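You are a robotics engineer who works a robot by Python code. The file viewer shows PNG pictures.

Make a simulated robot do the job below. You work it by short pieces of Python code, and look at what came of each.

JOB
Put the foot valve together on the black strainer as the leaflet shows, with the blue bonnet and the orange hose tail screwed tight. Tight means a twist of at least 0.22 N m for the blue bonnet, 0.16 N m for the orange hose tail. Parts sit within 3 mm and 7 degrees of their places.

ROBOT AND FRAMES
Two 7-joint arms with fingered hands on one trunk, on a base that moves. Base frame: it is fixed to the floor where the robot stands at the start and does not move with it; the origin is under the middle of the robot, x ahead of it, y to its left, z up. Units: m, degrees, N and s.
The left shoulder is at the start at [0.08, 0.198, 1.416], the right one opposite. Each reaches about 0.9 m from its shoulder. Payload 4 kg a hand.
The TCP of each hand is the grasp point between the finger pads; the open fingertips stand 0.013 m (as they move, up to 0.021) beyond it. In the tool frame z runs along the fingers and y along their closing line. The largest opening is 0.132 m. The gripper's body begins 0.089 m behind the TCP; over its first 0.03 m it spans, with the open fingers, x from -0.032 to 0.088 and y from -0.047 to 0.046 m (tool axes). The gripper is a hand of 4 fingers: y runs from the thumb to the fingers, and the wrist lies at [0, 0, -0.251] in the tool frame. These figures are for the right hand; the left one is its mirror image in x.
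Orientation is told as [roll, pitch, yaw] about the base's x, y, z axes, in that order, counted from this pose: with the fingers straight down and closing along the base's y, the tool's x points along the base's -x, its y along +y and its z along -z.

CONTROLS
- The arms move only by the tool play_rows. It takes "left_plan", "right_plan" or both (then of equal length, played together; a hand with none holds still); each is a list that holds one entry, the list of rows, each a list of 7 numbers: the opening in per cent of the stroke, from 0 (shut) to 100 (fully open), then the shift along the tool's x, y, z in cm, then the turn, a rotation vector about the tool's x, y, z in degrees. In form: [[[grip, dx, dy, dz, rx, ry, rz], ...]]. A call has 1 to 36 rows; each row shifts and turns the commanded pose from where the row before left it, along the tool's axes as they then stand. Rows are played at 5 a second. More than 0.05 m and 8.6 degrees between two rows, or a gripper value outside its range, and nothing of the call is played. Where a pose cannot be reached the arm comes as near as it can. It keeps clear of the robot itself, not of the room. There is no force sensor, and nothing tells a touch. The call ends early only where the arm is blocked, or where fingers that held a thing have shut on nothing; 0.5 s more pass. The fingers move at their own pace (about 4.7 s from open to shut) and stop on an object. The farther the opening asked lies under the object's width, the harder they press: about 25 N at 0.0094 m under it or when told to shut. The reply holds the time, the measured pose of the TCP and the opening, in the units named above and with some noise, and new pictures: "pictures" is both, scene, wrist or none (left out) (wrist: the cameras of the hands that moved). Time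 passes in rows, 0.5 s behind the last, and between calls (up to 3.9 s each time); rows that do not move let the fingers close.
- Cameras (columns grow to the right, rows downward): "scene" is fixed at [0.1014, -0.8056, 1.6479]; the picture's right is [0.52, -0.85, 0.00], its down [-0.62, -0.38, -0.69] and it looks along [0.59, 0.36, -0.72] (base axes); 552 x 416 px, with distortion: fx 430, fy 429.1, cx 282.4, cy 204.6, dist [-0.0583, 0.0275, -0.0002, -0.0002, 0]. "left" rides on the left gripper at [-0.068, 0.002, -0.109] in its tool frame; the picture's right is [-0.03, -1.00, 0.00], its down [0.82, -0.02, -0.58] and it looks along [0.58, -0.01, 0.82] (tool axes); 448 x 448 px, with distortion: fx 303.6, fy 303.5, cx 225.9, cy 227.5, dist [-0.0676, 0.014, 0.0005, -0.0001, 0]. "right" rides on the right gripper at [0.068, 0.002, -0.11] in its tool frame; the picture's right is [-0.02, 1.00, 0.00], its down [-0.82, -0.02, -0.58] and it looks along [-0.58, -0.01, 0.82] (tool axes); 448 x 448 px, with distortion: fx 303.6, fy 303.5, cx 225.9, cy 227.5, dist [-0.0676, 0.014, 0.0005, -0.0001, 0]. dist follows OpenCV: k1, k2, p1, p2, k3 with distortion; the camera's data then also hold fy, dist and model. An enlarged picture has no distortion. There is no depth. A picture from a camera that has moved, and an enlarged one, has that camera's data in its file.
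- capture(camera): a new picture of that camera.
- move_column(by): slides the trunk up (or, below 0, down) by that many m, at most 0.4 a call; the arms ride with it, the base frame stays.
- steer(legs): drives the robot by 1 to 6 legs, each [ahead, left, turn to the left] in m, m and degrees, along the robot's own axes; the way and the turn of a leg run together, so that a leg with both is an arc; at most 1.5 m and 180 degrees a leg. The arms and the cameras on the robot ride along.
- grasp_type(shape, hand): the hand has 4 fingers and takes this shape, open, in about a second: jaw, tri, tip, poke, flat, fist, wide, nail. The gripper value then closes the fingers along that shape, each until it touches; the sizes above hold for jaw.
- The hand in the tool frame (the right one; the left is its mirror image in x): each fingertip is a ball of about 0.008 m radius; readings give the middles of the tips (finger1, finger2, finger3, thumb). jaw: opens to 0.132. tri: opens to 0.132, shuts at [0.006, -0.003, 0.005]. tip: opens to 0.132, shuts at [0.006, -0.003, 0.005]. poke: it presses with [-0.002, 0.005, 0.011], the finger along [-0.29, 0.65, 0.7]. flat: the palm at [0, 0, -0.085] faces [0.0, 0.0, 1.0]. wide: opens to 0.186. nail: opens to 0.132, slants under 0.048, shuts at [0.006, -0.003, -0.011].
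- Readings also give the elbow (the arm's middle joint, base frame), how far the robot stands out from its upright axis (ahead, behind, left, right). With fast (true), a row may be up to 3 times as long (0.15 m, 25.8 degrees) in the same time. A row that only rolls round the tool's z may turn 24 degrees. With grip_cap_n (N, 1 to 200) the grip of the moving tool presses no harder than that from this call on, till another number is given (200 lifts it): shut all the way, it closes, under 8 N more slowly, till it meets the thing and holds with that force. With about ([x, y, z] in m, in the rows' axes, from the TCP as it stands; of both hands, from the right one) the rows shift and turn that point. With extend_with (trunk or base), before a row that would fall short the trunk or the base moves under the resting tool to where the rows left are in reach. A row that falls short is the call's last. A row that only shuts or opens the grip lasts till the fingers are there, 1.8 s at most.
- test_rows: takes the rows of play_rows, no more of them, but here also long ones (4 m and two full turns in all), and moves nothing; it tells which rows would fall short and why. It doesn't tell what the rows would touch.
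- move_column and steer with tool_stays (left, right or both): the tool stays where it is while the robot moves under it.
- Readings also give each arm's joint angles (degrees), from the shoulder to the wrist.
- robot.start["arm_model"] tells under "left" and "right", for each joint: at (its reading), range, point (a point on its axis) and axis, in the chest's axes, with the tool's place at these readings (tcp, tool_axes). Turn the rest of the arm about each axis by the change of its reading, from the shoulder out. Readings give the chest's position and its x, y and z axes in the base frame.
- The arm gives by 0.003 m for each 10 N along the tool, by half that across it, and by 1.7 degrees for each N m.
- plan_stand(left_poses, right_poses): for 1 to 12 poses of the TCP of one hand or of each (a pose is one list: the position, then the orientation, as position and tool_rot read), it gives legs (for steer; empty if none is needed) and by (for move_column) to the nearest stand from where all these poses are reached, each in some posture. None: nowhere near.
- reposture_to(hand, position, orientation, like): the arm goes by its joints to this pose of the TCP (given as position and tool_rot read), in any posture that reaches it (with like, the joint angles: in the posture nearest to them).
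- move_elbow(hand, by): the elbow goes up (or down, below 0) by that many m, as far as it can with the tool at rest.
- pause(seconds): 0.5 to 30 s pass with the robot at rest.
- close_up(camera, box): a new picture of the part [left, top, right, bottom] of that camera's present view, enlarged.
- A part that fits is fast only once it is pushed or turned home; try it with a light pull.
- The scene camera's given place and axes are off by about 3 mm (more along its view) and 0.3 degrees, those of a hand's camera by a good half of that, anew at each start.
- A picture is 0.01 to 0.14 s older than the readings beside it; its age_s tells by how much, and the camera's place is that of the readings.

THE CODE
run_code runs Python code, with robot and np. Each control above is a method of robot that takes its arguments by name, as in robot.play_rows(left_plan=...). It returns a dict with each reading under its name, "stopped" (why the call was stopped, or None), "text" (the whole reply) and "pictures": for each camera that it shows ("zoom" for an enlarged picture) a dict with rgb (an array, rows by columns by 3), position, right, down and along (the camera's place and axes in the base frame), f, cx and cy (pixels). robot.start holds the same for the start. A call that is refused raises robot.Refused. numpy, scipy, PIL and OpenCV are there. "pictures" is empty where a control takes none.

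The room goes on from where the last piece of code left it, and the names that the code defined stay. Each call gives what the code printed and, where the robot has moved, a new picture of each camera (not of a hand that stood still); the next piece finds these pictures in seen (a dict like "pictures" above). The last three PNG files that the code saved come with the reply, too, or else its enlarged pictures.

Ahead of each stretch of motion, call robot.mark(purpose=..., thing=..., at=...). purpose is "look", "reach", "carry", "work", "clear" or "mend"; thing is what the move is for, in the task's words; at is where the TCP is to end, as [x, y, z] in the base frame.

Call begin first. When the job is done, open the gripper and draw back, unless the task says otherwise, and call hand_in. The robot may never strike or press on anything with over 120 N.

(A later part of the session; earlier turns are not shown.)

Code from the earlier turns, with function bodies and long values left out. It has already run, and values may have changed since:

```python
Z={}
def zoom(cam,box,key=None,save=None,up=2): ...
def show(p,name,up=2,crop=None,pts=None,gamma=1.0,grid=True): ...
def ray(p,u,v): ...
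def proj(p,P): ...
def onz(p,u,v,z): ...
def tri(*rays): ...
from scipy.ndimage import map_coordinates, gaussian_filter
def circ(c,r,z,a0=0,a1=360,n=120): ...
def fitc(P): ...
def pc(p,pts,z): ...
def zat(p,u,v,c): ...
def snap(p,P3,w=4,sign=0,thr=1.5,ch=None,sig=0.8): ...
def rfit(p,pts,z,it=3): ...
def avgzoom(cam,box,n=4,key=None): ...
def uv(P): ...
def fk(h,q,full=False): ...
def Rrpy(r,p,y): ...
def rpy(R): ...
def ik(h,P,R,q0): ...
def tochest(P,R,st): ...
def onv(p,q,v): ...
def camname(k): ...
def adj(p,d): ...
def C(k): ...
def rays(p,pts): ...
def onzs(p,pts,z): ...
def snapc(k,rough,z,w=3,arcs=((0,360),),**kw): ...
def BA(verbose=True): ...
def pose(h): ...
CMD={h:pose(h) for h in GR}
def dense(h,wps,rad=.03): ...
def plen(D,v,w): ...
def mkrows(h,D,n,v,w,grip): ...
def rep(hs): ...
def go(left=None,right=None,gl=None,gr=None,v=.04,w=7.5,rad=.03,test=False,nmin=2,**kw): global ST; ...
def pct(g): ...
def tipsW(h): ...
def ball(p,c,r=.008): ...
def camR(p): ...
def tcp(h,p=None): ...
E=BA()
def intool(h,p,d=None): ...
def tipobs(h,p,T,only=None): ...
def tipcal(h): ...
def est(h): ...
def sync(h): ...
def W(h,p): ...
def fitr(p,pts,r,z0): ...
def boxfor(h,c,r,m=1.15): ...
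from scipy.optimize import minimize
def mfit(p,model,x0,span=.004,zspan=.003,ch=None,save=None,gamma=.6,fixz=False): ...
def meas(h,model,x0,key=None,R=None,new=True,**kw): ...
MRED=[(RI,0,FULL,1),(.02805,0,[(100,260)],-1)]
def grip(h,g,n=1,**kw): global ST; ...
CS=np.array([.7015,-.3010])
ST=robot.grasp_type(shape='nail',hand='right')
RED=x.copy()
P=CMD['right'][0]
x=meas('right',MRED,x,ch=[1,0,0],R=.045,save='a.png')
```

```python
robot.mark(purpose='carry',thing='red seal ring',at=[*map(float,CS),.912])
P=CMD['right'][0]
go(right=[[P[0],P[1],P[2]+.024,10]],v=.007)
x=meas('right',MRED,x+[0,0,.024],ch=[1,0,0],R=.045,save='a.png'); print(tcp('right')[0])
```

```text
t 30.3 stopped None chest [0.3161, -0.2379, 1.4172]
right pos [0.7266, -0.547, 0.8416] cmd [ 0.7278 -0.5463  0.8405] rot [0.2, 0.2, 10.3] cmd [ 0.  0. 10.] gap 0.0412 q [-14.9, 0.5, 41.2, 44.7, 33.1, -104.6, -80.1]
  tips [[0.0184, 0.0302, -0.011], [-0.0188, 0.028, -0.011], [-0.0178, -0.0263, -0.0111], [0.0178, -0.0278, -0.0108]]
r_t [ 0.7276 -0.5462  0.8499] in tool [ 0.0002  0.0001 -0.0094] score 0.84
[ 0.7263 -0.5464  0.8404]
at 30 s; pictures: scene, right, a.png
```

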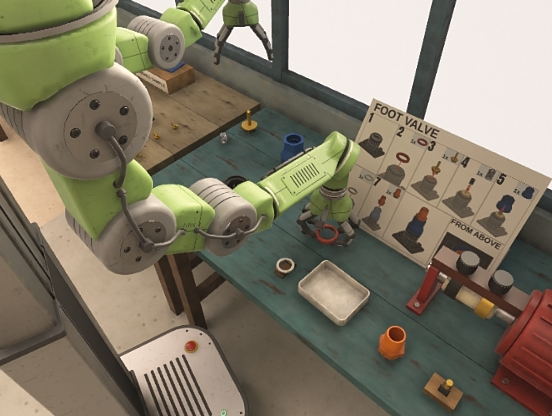

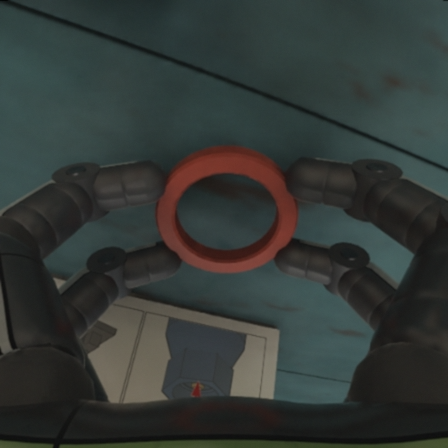

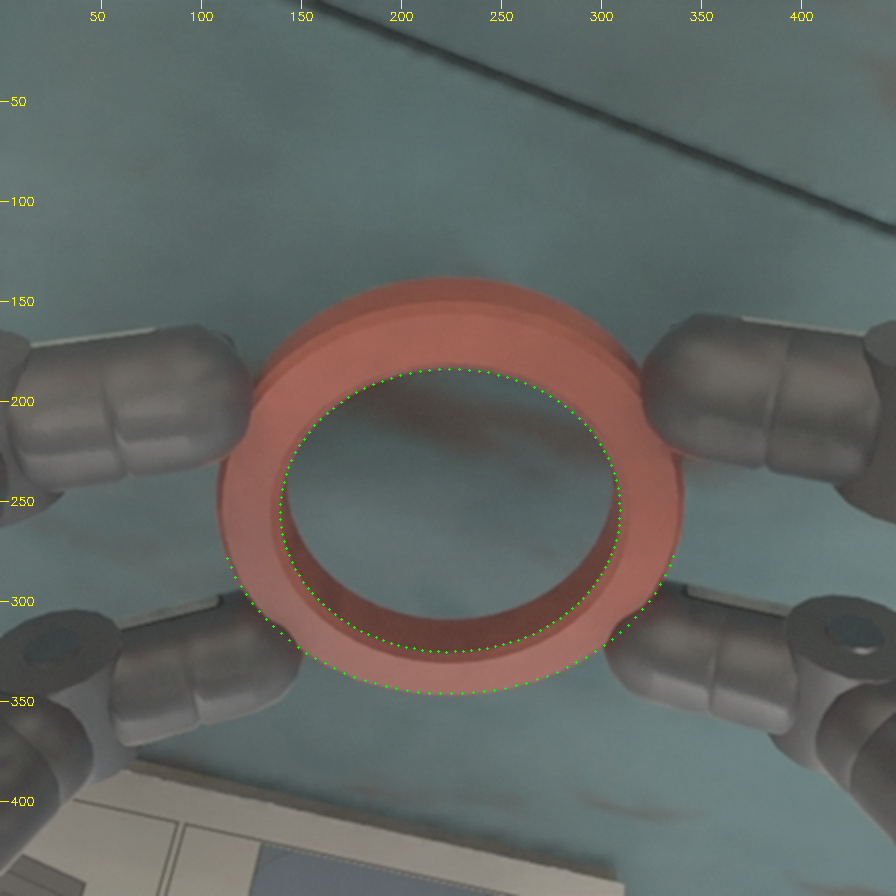

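```python
go(right=[[.720,-.48,.934,10],[*CS,.932,10],[*CS,.920,10]],v=.014,rad=.05)
if not ST['stopped']:
    sync('right')
    xr=meas('right',MRED,CMD['right'][0]+[0,0,.0094],ch=[1,0,0],R=.055,key='r_a',save='a.png')
    zoom('left',[135,285,230,380],'l_a'); show(Z['l_a'],'b.png',gamma=.6)
```

```text
t 35.4 stopped None chest [0.3179, -0.2372, 1.4188]
right pos [0.7002, -0.3003, 0.9203] cmd [ 0.7015 -0.301   0.92  ] rot [0.4, -0.2, 10.2] cmd [ 0.  0. 10.] gap 0.0412 q [-47.7, -10.4, 61.2, 45.6, 40.1, -118.3, -40.2]
  tips [[0.0184, 0.0302, -0.011], [-0.0188, 0.028, -0.011], [-0.0178, -0.0263, -0.0111], [0.0178, -0.0278, -0.0108]]
r_a [ 0.7002 -0.3005  0.9294] in tool [-0.0001  0.0001 -0.0091] score 0.90
at 35 s; pictures: scene, right, a.png, b.png
```

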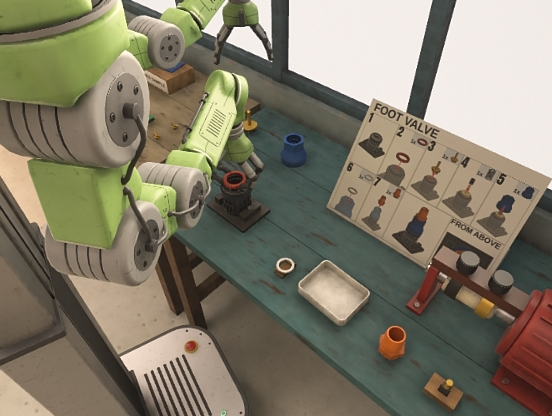

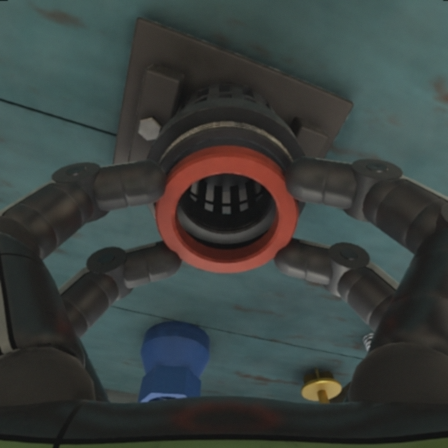

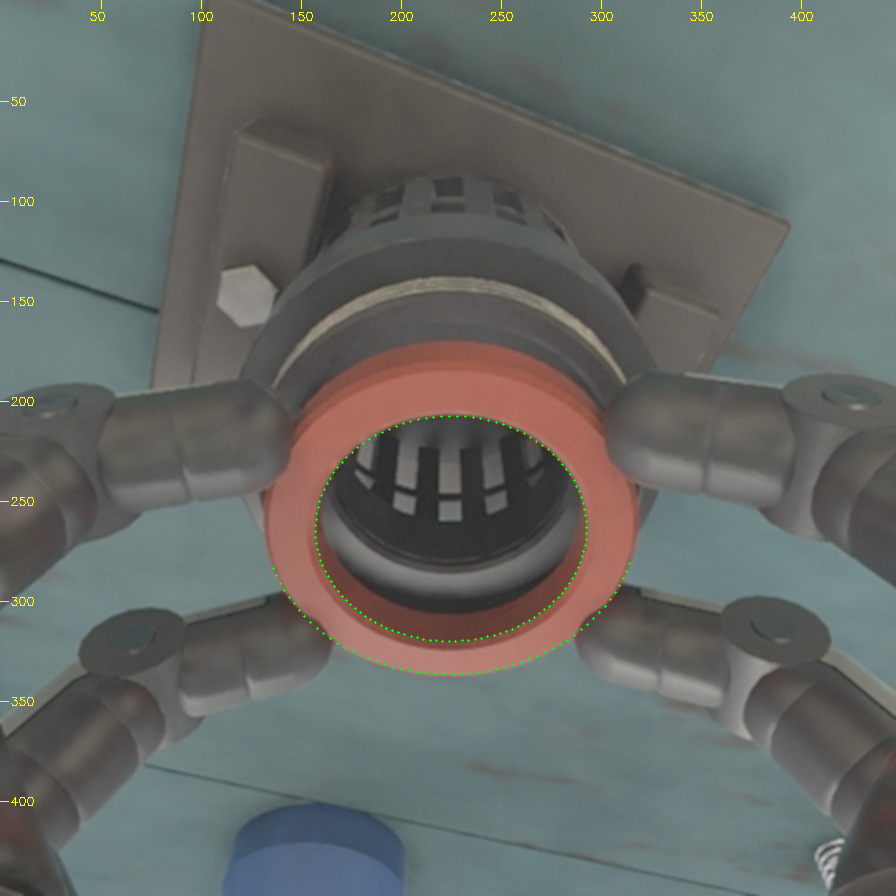

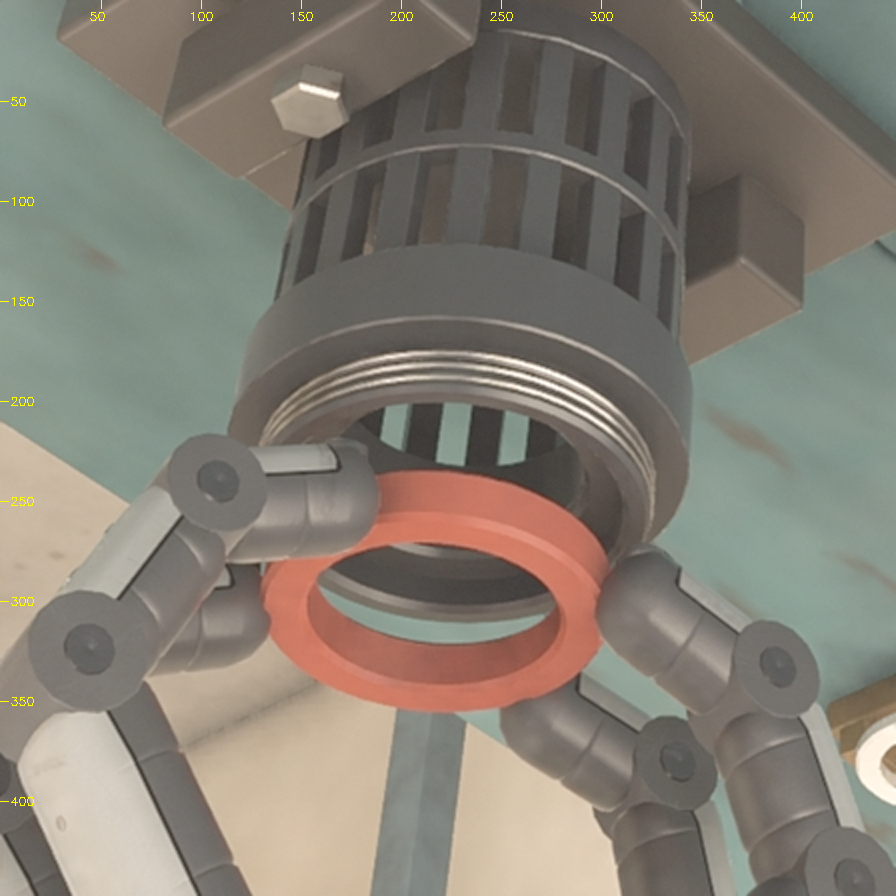

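```python
c=E['rim']
for k,items in {'l_str2':[('wallfoot',(215,374.5),.0286),('rimedge',(215,390),.0286),('shoulder',(215,217),.039),('collar',(215,174),.039),('bore',(215,356.5),.0218),('bore2',(215,349.5),.0213)],
                'l_str':[('wallfoot',(215,370),.0286),('rimedge',(215,381),.0286),('shoulder',(205,225),.039),('collar',(205,197),.039),('bore',(215,356),.0218)]}.items():
    for n,q,r in items:
        zs=np.linspace(.88,.915,351); z=zs[np.argmin([abs(np.linalg.norm(onz(C(k),*q,z)[:2]-c[:2])-r) for z in zs])]; print(k,n,round(z-c[2],4))
print(pc(C('l_str'),[(98,300),(322,325),(205,225),(130,248),(290,258)],c[2]-.009))
zoom('right',[145,100,310,280],'r_a'); show(Z['r_a'],'a.png',gamma=.5)
zoom('scene',[192,155,284,224],'s_a'); show(Z['s_a'],'b.png',gamma=.6)
```

```text
l_str2 wallfoot -0.006
l_str2 rimedge -0.0011
l_str2 shoulder -0.0093
l_str2 collar -0.0235
l_str2 bore -0.0074
l_str2 bore2 -0.0093
l_str wallfoot -0.0059
l_str rimedge -0.0008
l_str shoulder -0.0084
l_str collar -0.0225
l_str bore -0.0064
(array([ 0.6996, -0.3007]), np.float64(0.039043670955315246))
at 35 s; pictures: a.png, b.png
```

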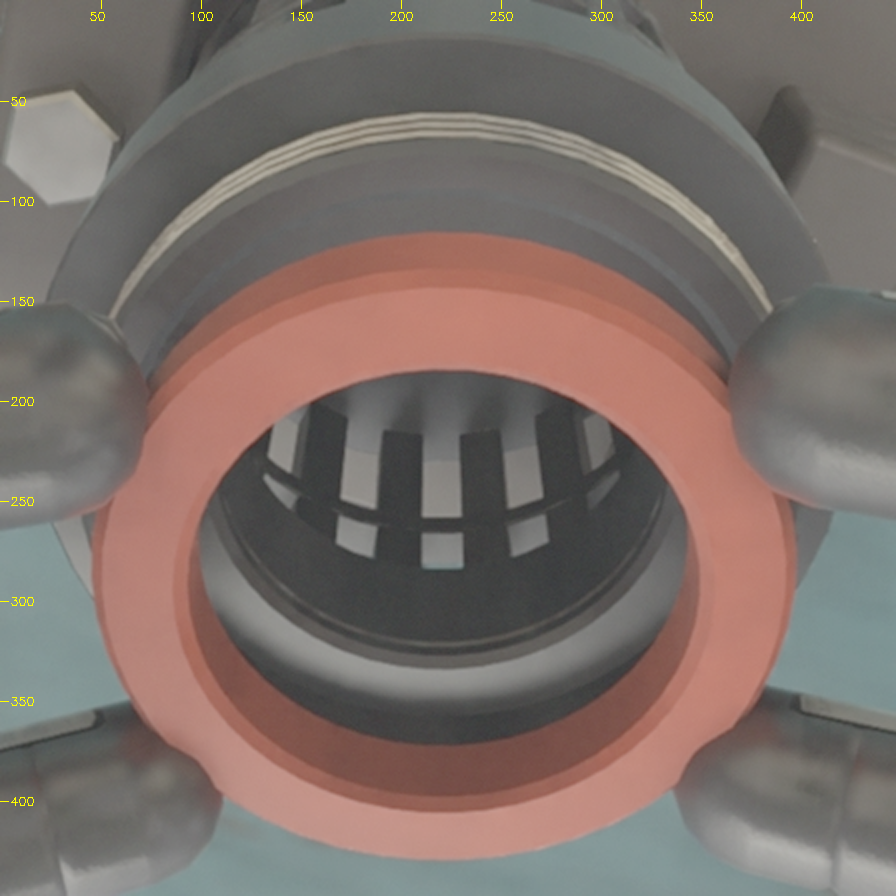

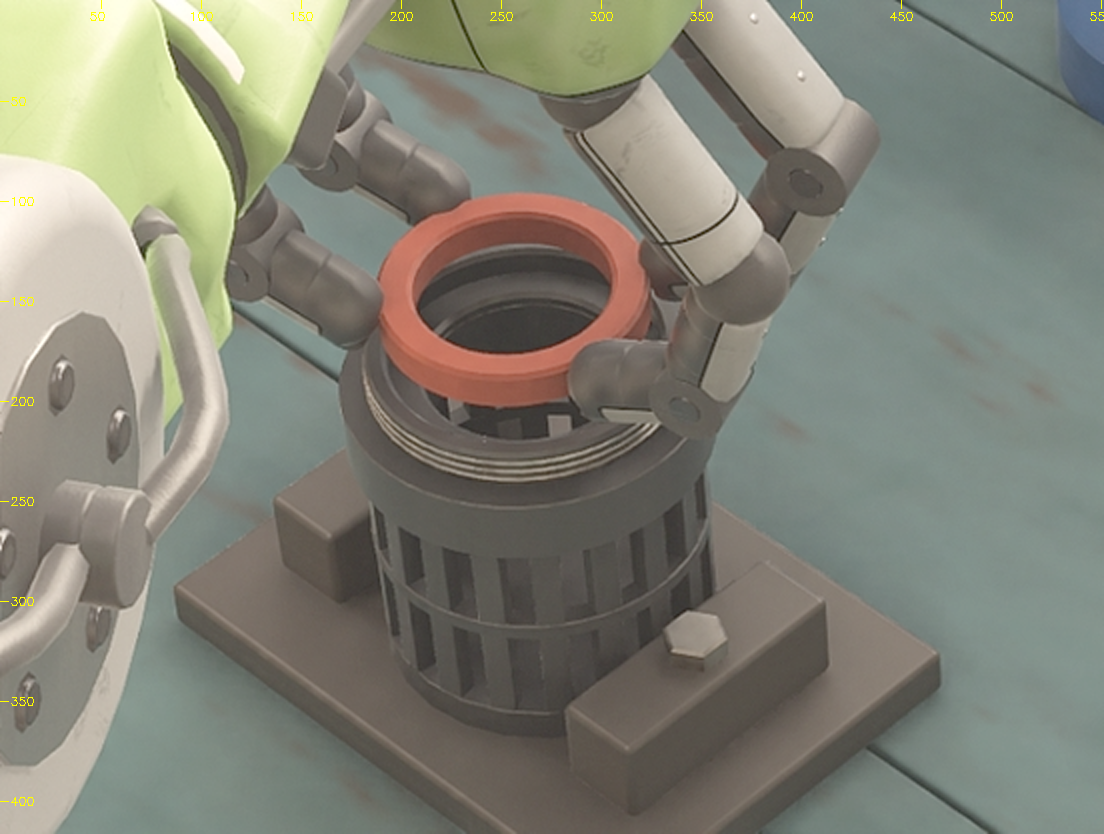

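```python
MSTR=[(.0286,0,[(80,280)],1),(.0286,0,[(-25,25)],1),(.039,-.0083,[(-70,70)],-1),(.0218,-.0057,[(110,250)],1)]
MSH=[(.039,-.0083,[(-70,70)],-1)]
def rayto(p,x): d=x-p['position']; return p['position'],d/np.linalg.norm(d)
xs_s,s1=mfit(C('s_str'),MSTR,E['rim'][:3],fixz=True,save='a.png'); xs_l,s2=mfit(C('l_str2'),MSTR,E['rim'][:3],fixz=True,save='b.png')
STR,e=tri(rayto(C('s_str'),xs_s),rayto(C('l_str2'),xs_l)); print(xs_s,s1,xs_l,s2,STR,e)
def register(pref,p,P3):
    """shift of p (in its position) that makes the static surface points P3 look as in pref"""
    g=lambda q:gaussian_filter(q['rgb'].mean(2),1.)-gaussian_filter(q['rgb'].mean(2),6.)
    a,b=g(pref),g(p); u=proj(pref,P3); va=map_coordinates(a,[u[:,1],u[:,0]],order=1)
    def f(x):
        u=proj(p,P3-(x[0]*p['right']+x[1]*p['down'])*.001); vb=map_coordinates(b,[u[:,1],u[:,0]],order=1); return -np.corrcoef(va,vb)[0,1]
    x=min([np.array([i,j]) for i in np.arange(-5,5,.3) for j in np.arange(-5,5,.3)],key=f); s=minimize(f,x,method='Nelder-Mead',options=dict(initial_simplex=x+np.array([[0,0],[.2,0],[0,.2]])))
    q=dict(p); q['position']=p['position']+(s.x[0]*p['right']+s.x[1]*p['down'])*.001; print('reg',s.x,-s.fun); return q
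CAGE=np.vstack([circ(STR,.035,z,-30,90,100) for z in np.linspace(.838,.875,40)]+[circ(STR,.039,z,-30,90,100) for z in np.linspace(.888,.906,20)])
def ringoff(x0):
    zoom('left',[135,285,230,380],'l_a'); zoom('scene',[192,155,284,224],'s_a')
    pl=register(C('l_str2'),C('l_a'),CAGE); ps=C('s_a')
    a,s1=mfit(pl,MRED,x0,fixz=True,ch=[1,-.5,-.3],save='b.png'); b,s2=mfit(ps,MRED,x0,fixz=True,ch=[1,-.5,-.3],save='c.png')
    X,e=tri(rayto(pl,a),rayto(ps,b)); print(a,s1,b,s2,X,e,'offset',X-STR); return X-STR
off=ringoff(xr)
xs=meas('right',[(.039,-.0083,[(-55,55)],0),(.0218,-.0057,[(120,240)],1)],STR,key='r_a',new=False,save='a.png')
xr=meas('right',MRED,xr,ch=[1,0,0],key='r_a',new=False); print(xr-xs)
```

```text
[ 0.7009 -0.3013  0.9119] 0.7780755819445814 [ 0.7023 -0.3002  0.9119] 0.650324636520147 [ 0.7015 -0.3008  0.9112] [np.float64(3.089761418826127e-05), np.float64(3.089761418842949e-05)]
reg [0.4659 0.2553] 0.9139183066858679
[ 0.6985 -0.3018  0.9294] 0.8749816634792336 [ 0.7005 -0.3004  0.9294] 0.9317591727470176 [ 0.6997 -0.301   0.9304] [np.float64(3.995776018045907e-05), np.float64(3.995776018038267e-05)] offset [-0.0017 -0.0002  0.0192]
r_a [ 0.7017 -0.3002  0.9129] in tool [-0.0015  0.      0.0075] score 0.72
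r_a [ 0.6998 -0.3005  0.93  ] in tool [ 0.0003  0.0001 -0.0097] score 0.87
[-0.0019 -0.0003  0.0171]
at 35 s; pictures: b.png, c.png, a.png
```

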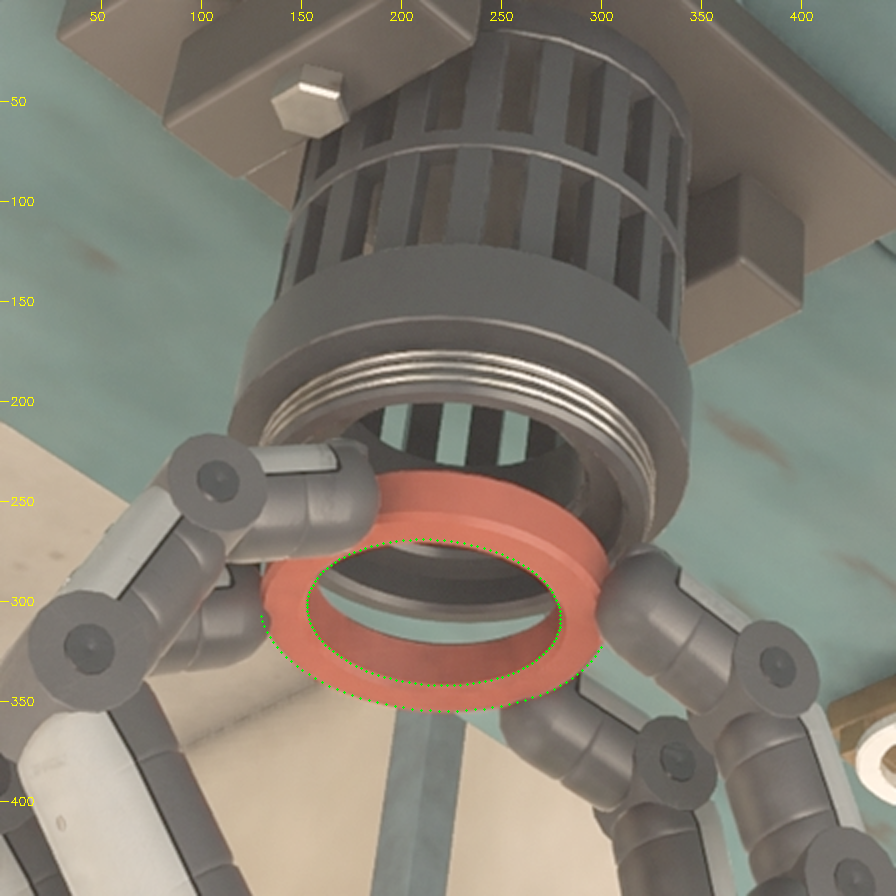

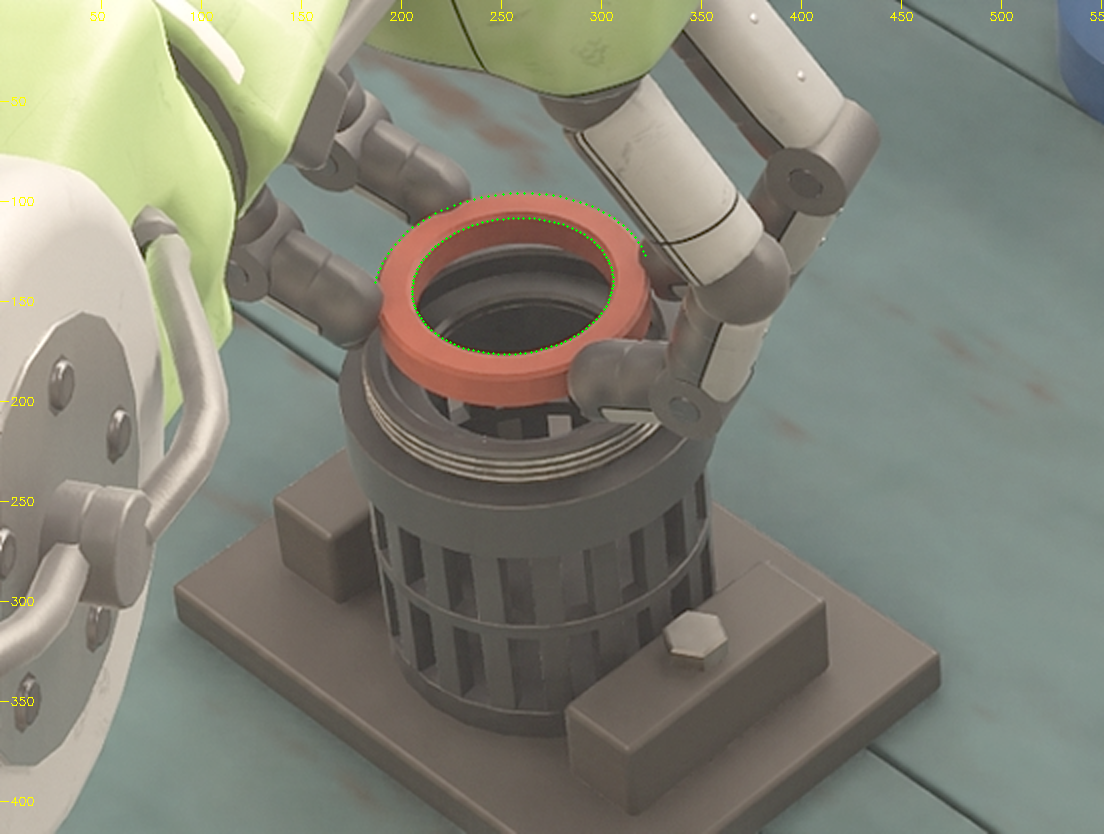

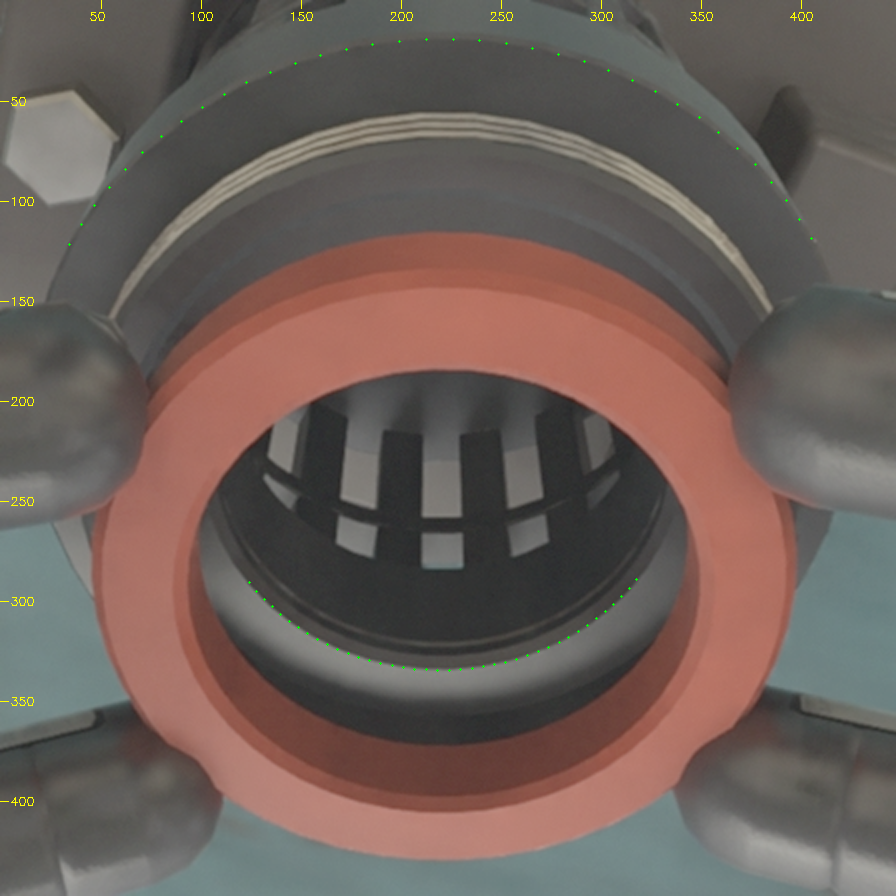

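```python
def rel(h,d,dyaw=0,**kw):
    P,R=CMD[h]; e=rpy(R); g=kw.pop('g',None)
    go(**{h:[[*(P+np.array(d)),e[0],e[1],e[2]+dyaw]],'g'+h[0]:g},**kw)
rel('right',[.0018,.00025,-.009],v=.005)
off=ringoff(STR+[0,0,.01])
zoom('right',[140,105,315,285],'r_a')
xs=meas('right',[(.039,-.0083,[(-55,55)],0),(.0218,-.0057,[(120,240)],1)],xs,key='r_a',new=False,save='a.png')
xr=meas('right',MRED,CMD['right'][0]+[0,0,.0094],ch=[1,0,0],key='r_a',new=False); print(xr-xs)
```

```text
t 36.7 stopped None chest [0.3179, -0.2371, 1.4188]
right pos [0.7034, -0.3014, 0.911] cmd [ 0.7019 -0.3003  0.9114] rot [0.4, -0.3, 10.2] cmd [ 0.3 -0.2 10.2] gap 0.0412 q [-47.5, -9.3, 59.4, 45.1, 39.1, -116.4, -41.5]
  tips [[0.0184, 0.0302, -0.011], [-0.0188, 0.028, -0.011], [-0.0178, -0.0263, -0.0111], [0.0178, -0.0278, -0.0108]]
reg [0.4139 0.3598] 0.9077273397628666
[ 0.7021 -0.3024  0.9212] 0.90854765879703 [ 0.7024 -0.3021  0.9212] 0.9358723202866175 [ 0.7023 -0.3023  0.9213] [np.float64(3.075907841409587e-05), np.float64(3.075907841378373e-05)] offset [ 0.0009 -0.0015  0.0102]
r_a [ 0.7006 -0.2989  0.9126] in tool [ 0.001   0.0017 -0.0012] score 0.50
r_a [ 0.7016 -0.3003  0.921 ] in tool [ 0.0003  0.0001 -0.0097] score 0.89
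[ 0.001  -0.0014  0.0085]
at 37 s; pictures: scene, right, b.png, c.png, a.png
```

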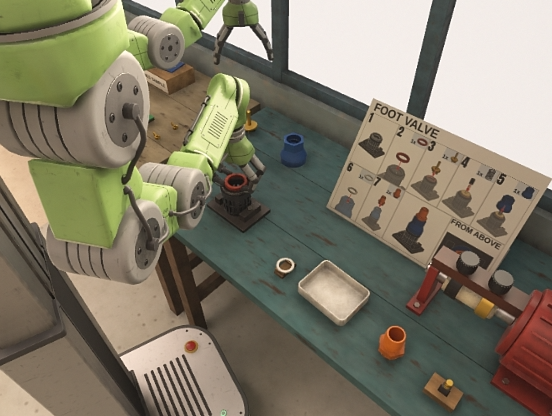

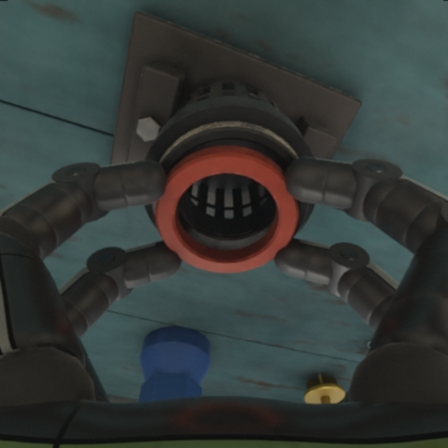

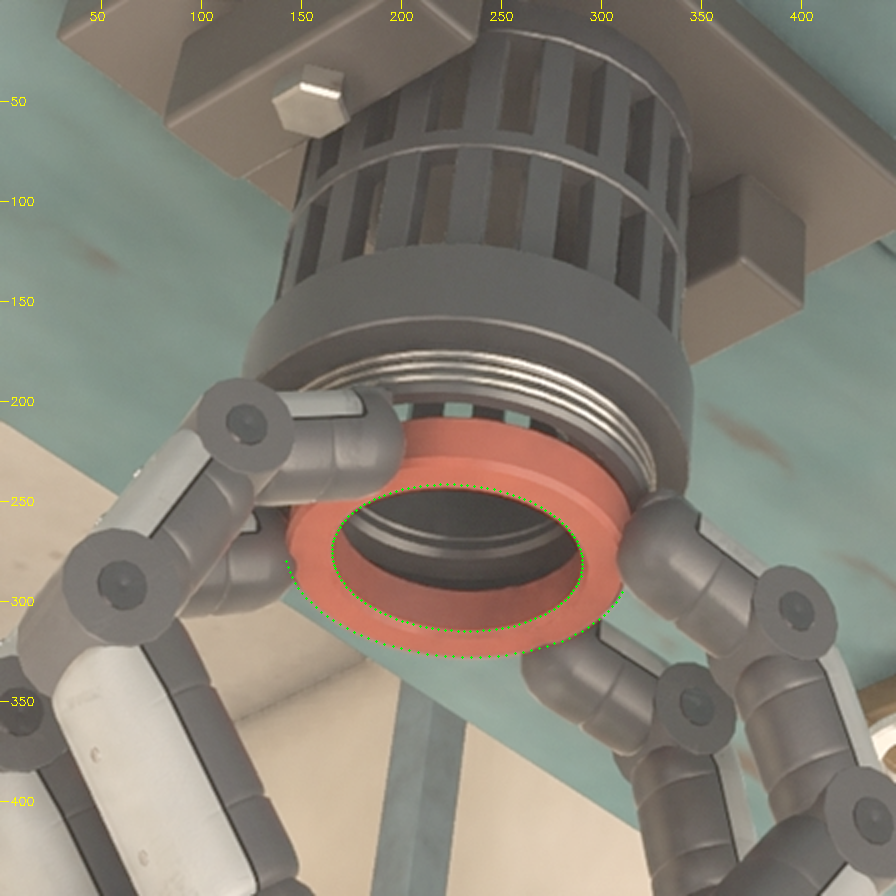

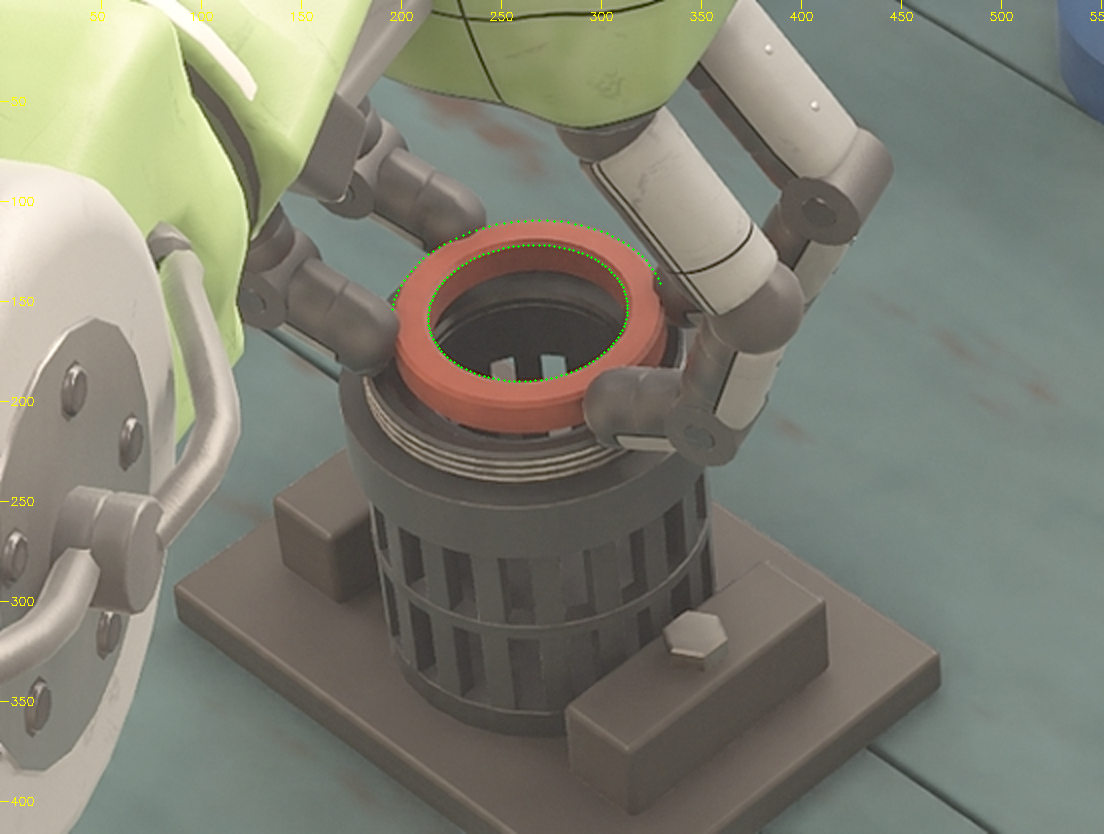

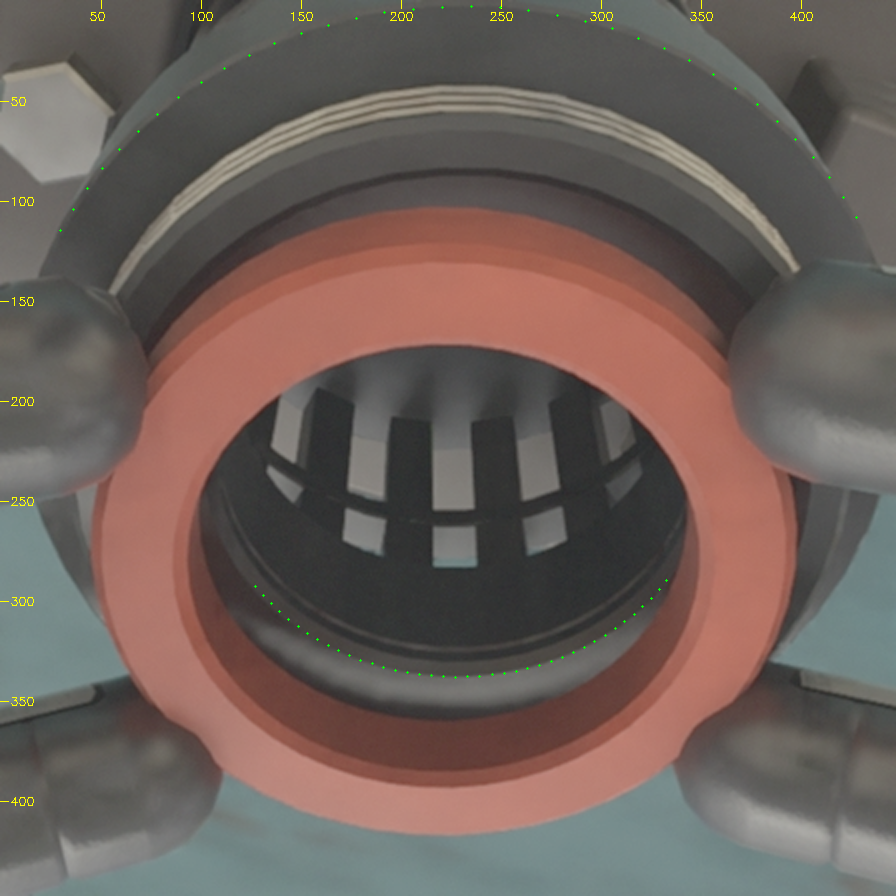

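```python
rel('right',[-.00045,.0007,-.0015],v=.005)
off=ringoff(STR+[0,0,.0085])
```

```text
t 37.5 stopped None chest [0.3177, -0.2372, 1.4189]
right pos [0.7015, -0.2993, 0.9111] cmd [ 0.7015 -0.2996  0.9099] rot [0.2, -0.2, 10.1] cmd [ 0.3 -0.2 10.2] gap 0.0412 q [-47.8, -9.4, 59.4, 45.2, 39.0, -116.3, -41.3]
  tips [[0.0184, 0.0302, -0.011], [-0.0188, 0.028, -0.011], [-0.0178, -0.0263, -0.0111], [0.0178, -0.0278, -0.0108]]
reg [0.4355 0.3662] 0.9071264004508697
[ 0.6997 -0.3017  0.9197] 0.9216744284688091 [ 0.7025 -0.3002  0.9197] 0.9370402466063232 [ 0.7014 -0.3009  0.9209] [np.float64(0.00022000794175206702), np.float64(0.00022000794175199622)] offset [-0.     -0.0001  0.0097]
at 38 s; pictures: scene, b.png, c.png
```

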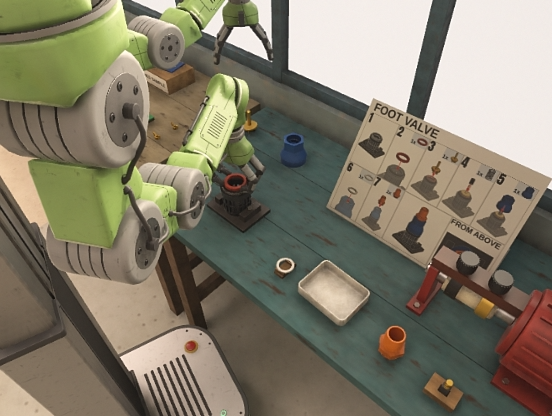

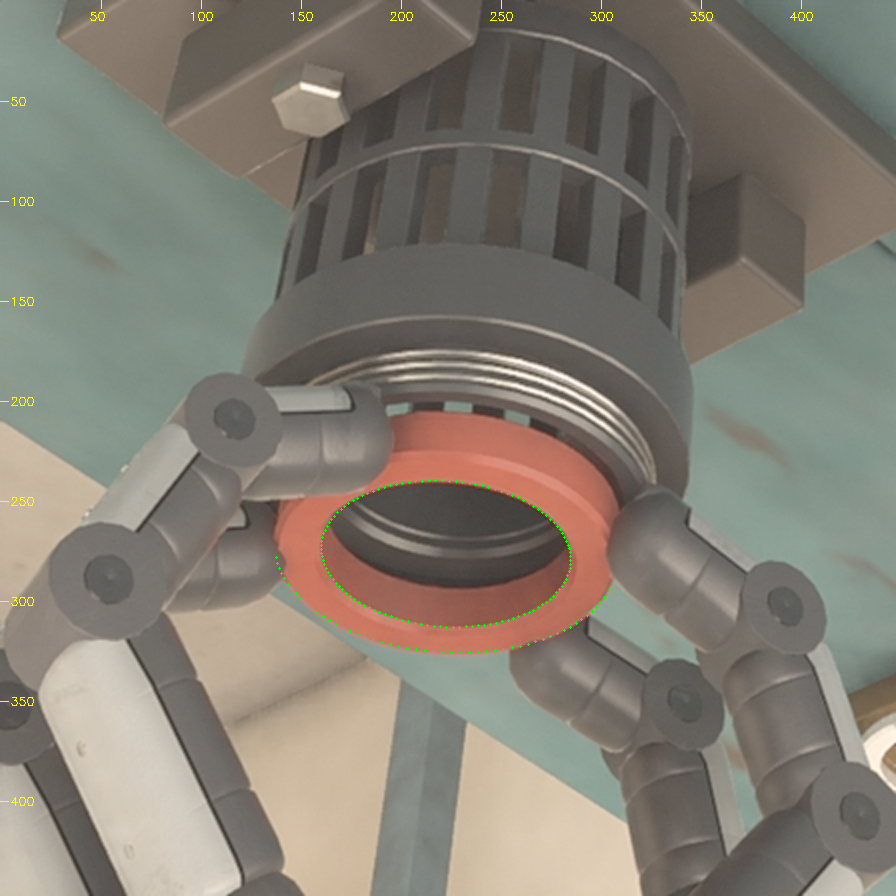

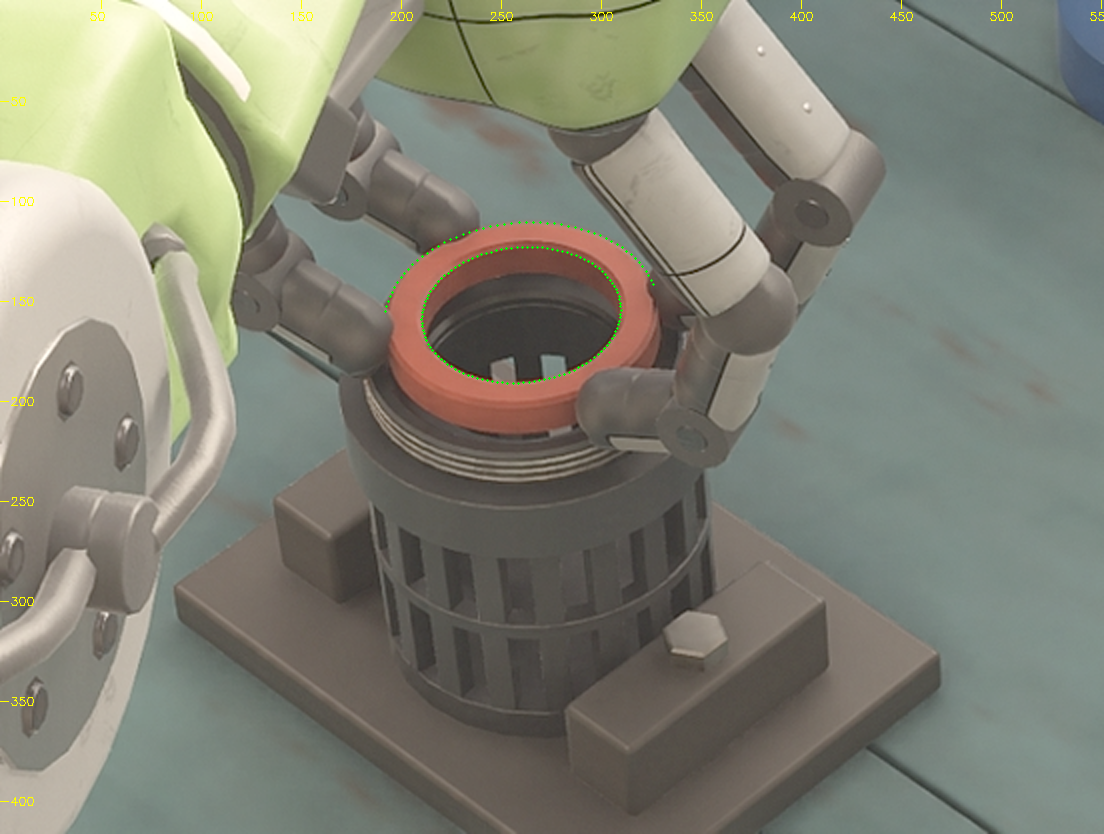

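```python
rel('right',[-.00003,.00005,-.0018],v=.005)
off=ringoff(STR+[0,0,.0085])
```

```text
t 38.4 stopped None chest [0.317, -0.2377, 1.4176]
right pos [0.7018, -0.2993, 0.911] cmd [ 0.7015 -0.2996  0.9081] rot [0.2, -0.3, 10.2] cmd [ 0.3 -0.2 10.2] gap 0.0412 q [-47.7, -9.1, 59.2, 45.0, 38.9, -116.2, -41.4]
  tips [[0.0184, 0.0302, -0.011], [-0.0188, 0.028, -0.011], [-0.0178, -0.0263, -0.0111], [0.0178, -0.0278, -0.0108]]
reg [-0.3749  0.7892] 0.9031261108829481
[ 0.7002 -0.3015  0.9197] 0.9253702204954439 [ 0.7025 -0.2999  0.9197] 0.9405338937936715 [ 0.7016 -0.3006  0.9208] [np.float64(3.250679179114771e-05), np.float64(3.250679179110541e-05)] offset [0.0001 0.0002 0.0096]
at 38 s; pictures: scene, b.png, c.png
```

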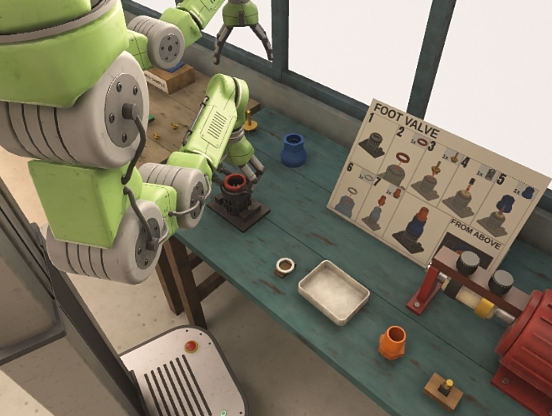

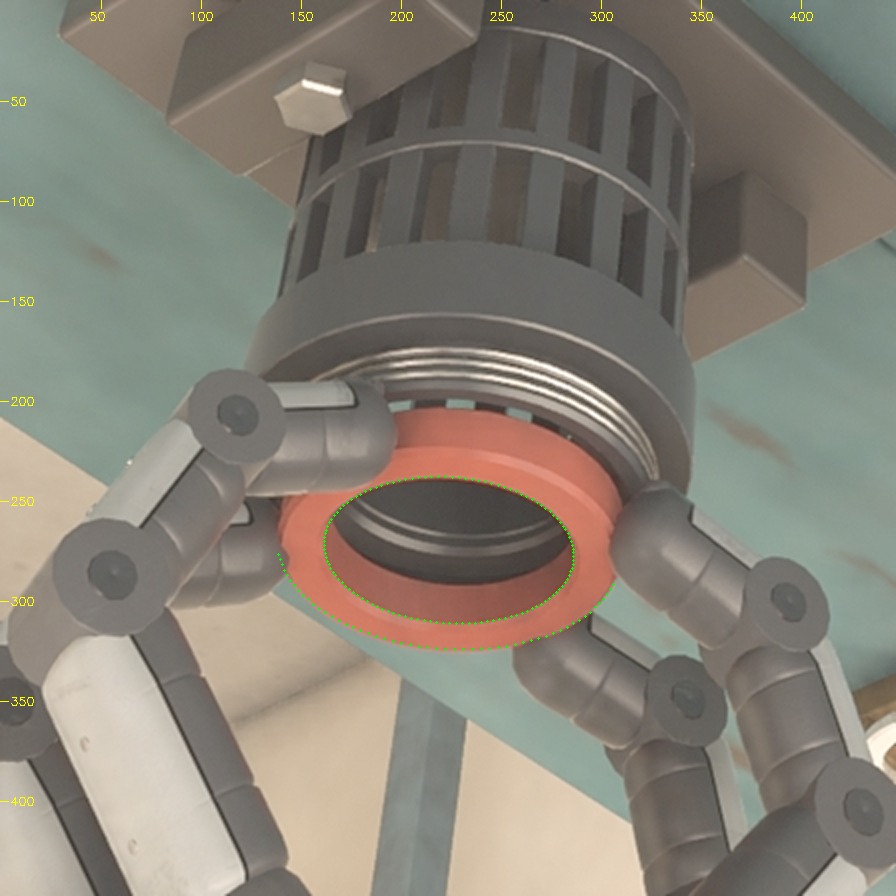

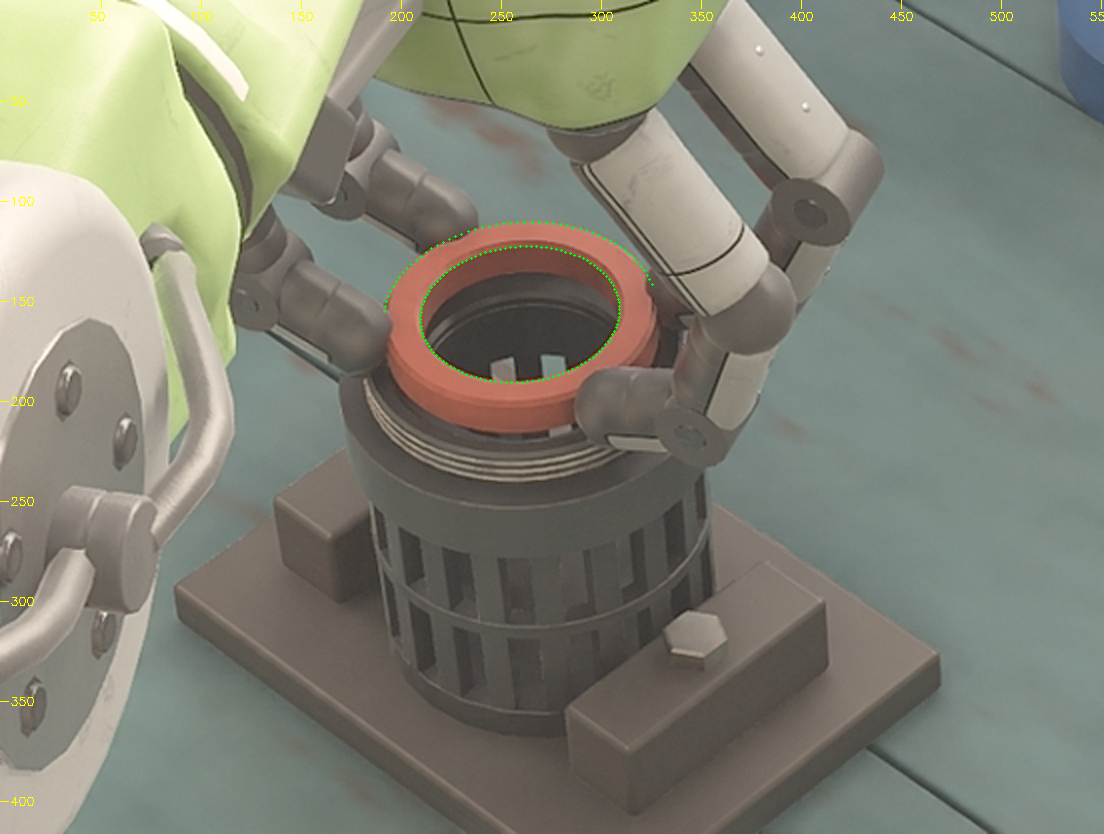

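```python
robot.mark(purpose='clear',thing='red seal ring',at=[.7015,-.2996,.912])
rel('right',[0,0,.0028],g=pct(.051),nmin=3)
off=ringoff(STR+[0,0,.004])
zoom('right',[135,95,320,285],'r_a'); show(Z['r_a'],'a.png',gamma=.6)
```

```text
t 40.1 stopped None chest [0.3159, -0.2391, 1.4169]
right pos [0.7032, -0.301, 0.9153] cmd [ 0.7015 -0.2996  0.9109] rot [0.6, -0.3, 10.4] cmd [ 0.3 -0.2 10.2] gap 0.0504 q [-47.4, -9.1, 59.7, 44.9, 39.7, -117.0, -41.4]
  tips [[0.0177, 0.0322, -0.007], [-0.0183, 0.0329, -0.0082], [-0.0184, -0.0327, -0.0107], [0.0183, -0.0333, -0.0093]]
reg [-0.4273  0.846 ] 0.9076789297147512
[ 0.7022 -0.3011  0.9152] 0.8826787845565838 [ 0.7012 -0.3018  0.9152] 0.9320818800551558 [ 0.7016 -0.3015  0.9147] [np.float64(1.7535371172983957e-05), np.float64(1.7535371173150657e-05)] offset [ 0.0001 -0.0007  0.0035]
at 40 s; pictures: scene, right, b.png, c.png, a.png
```

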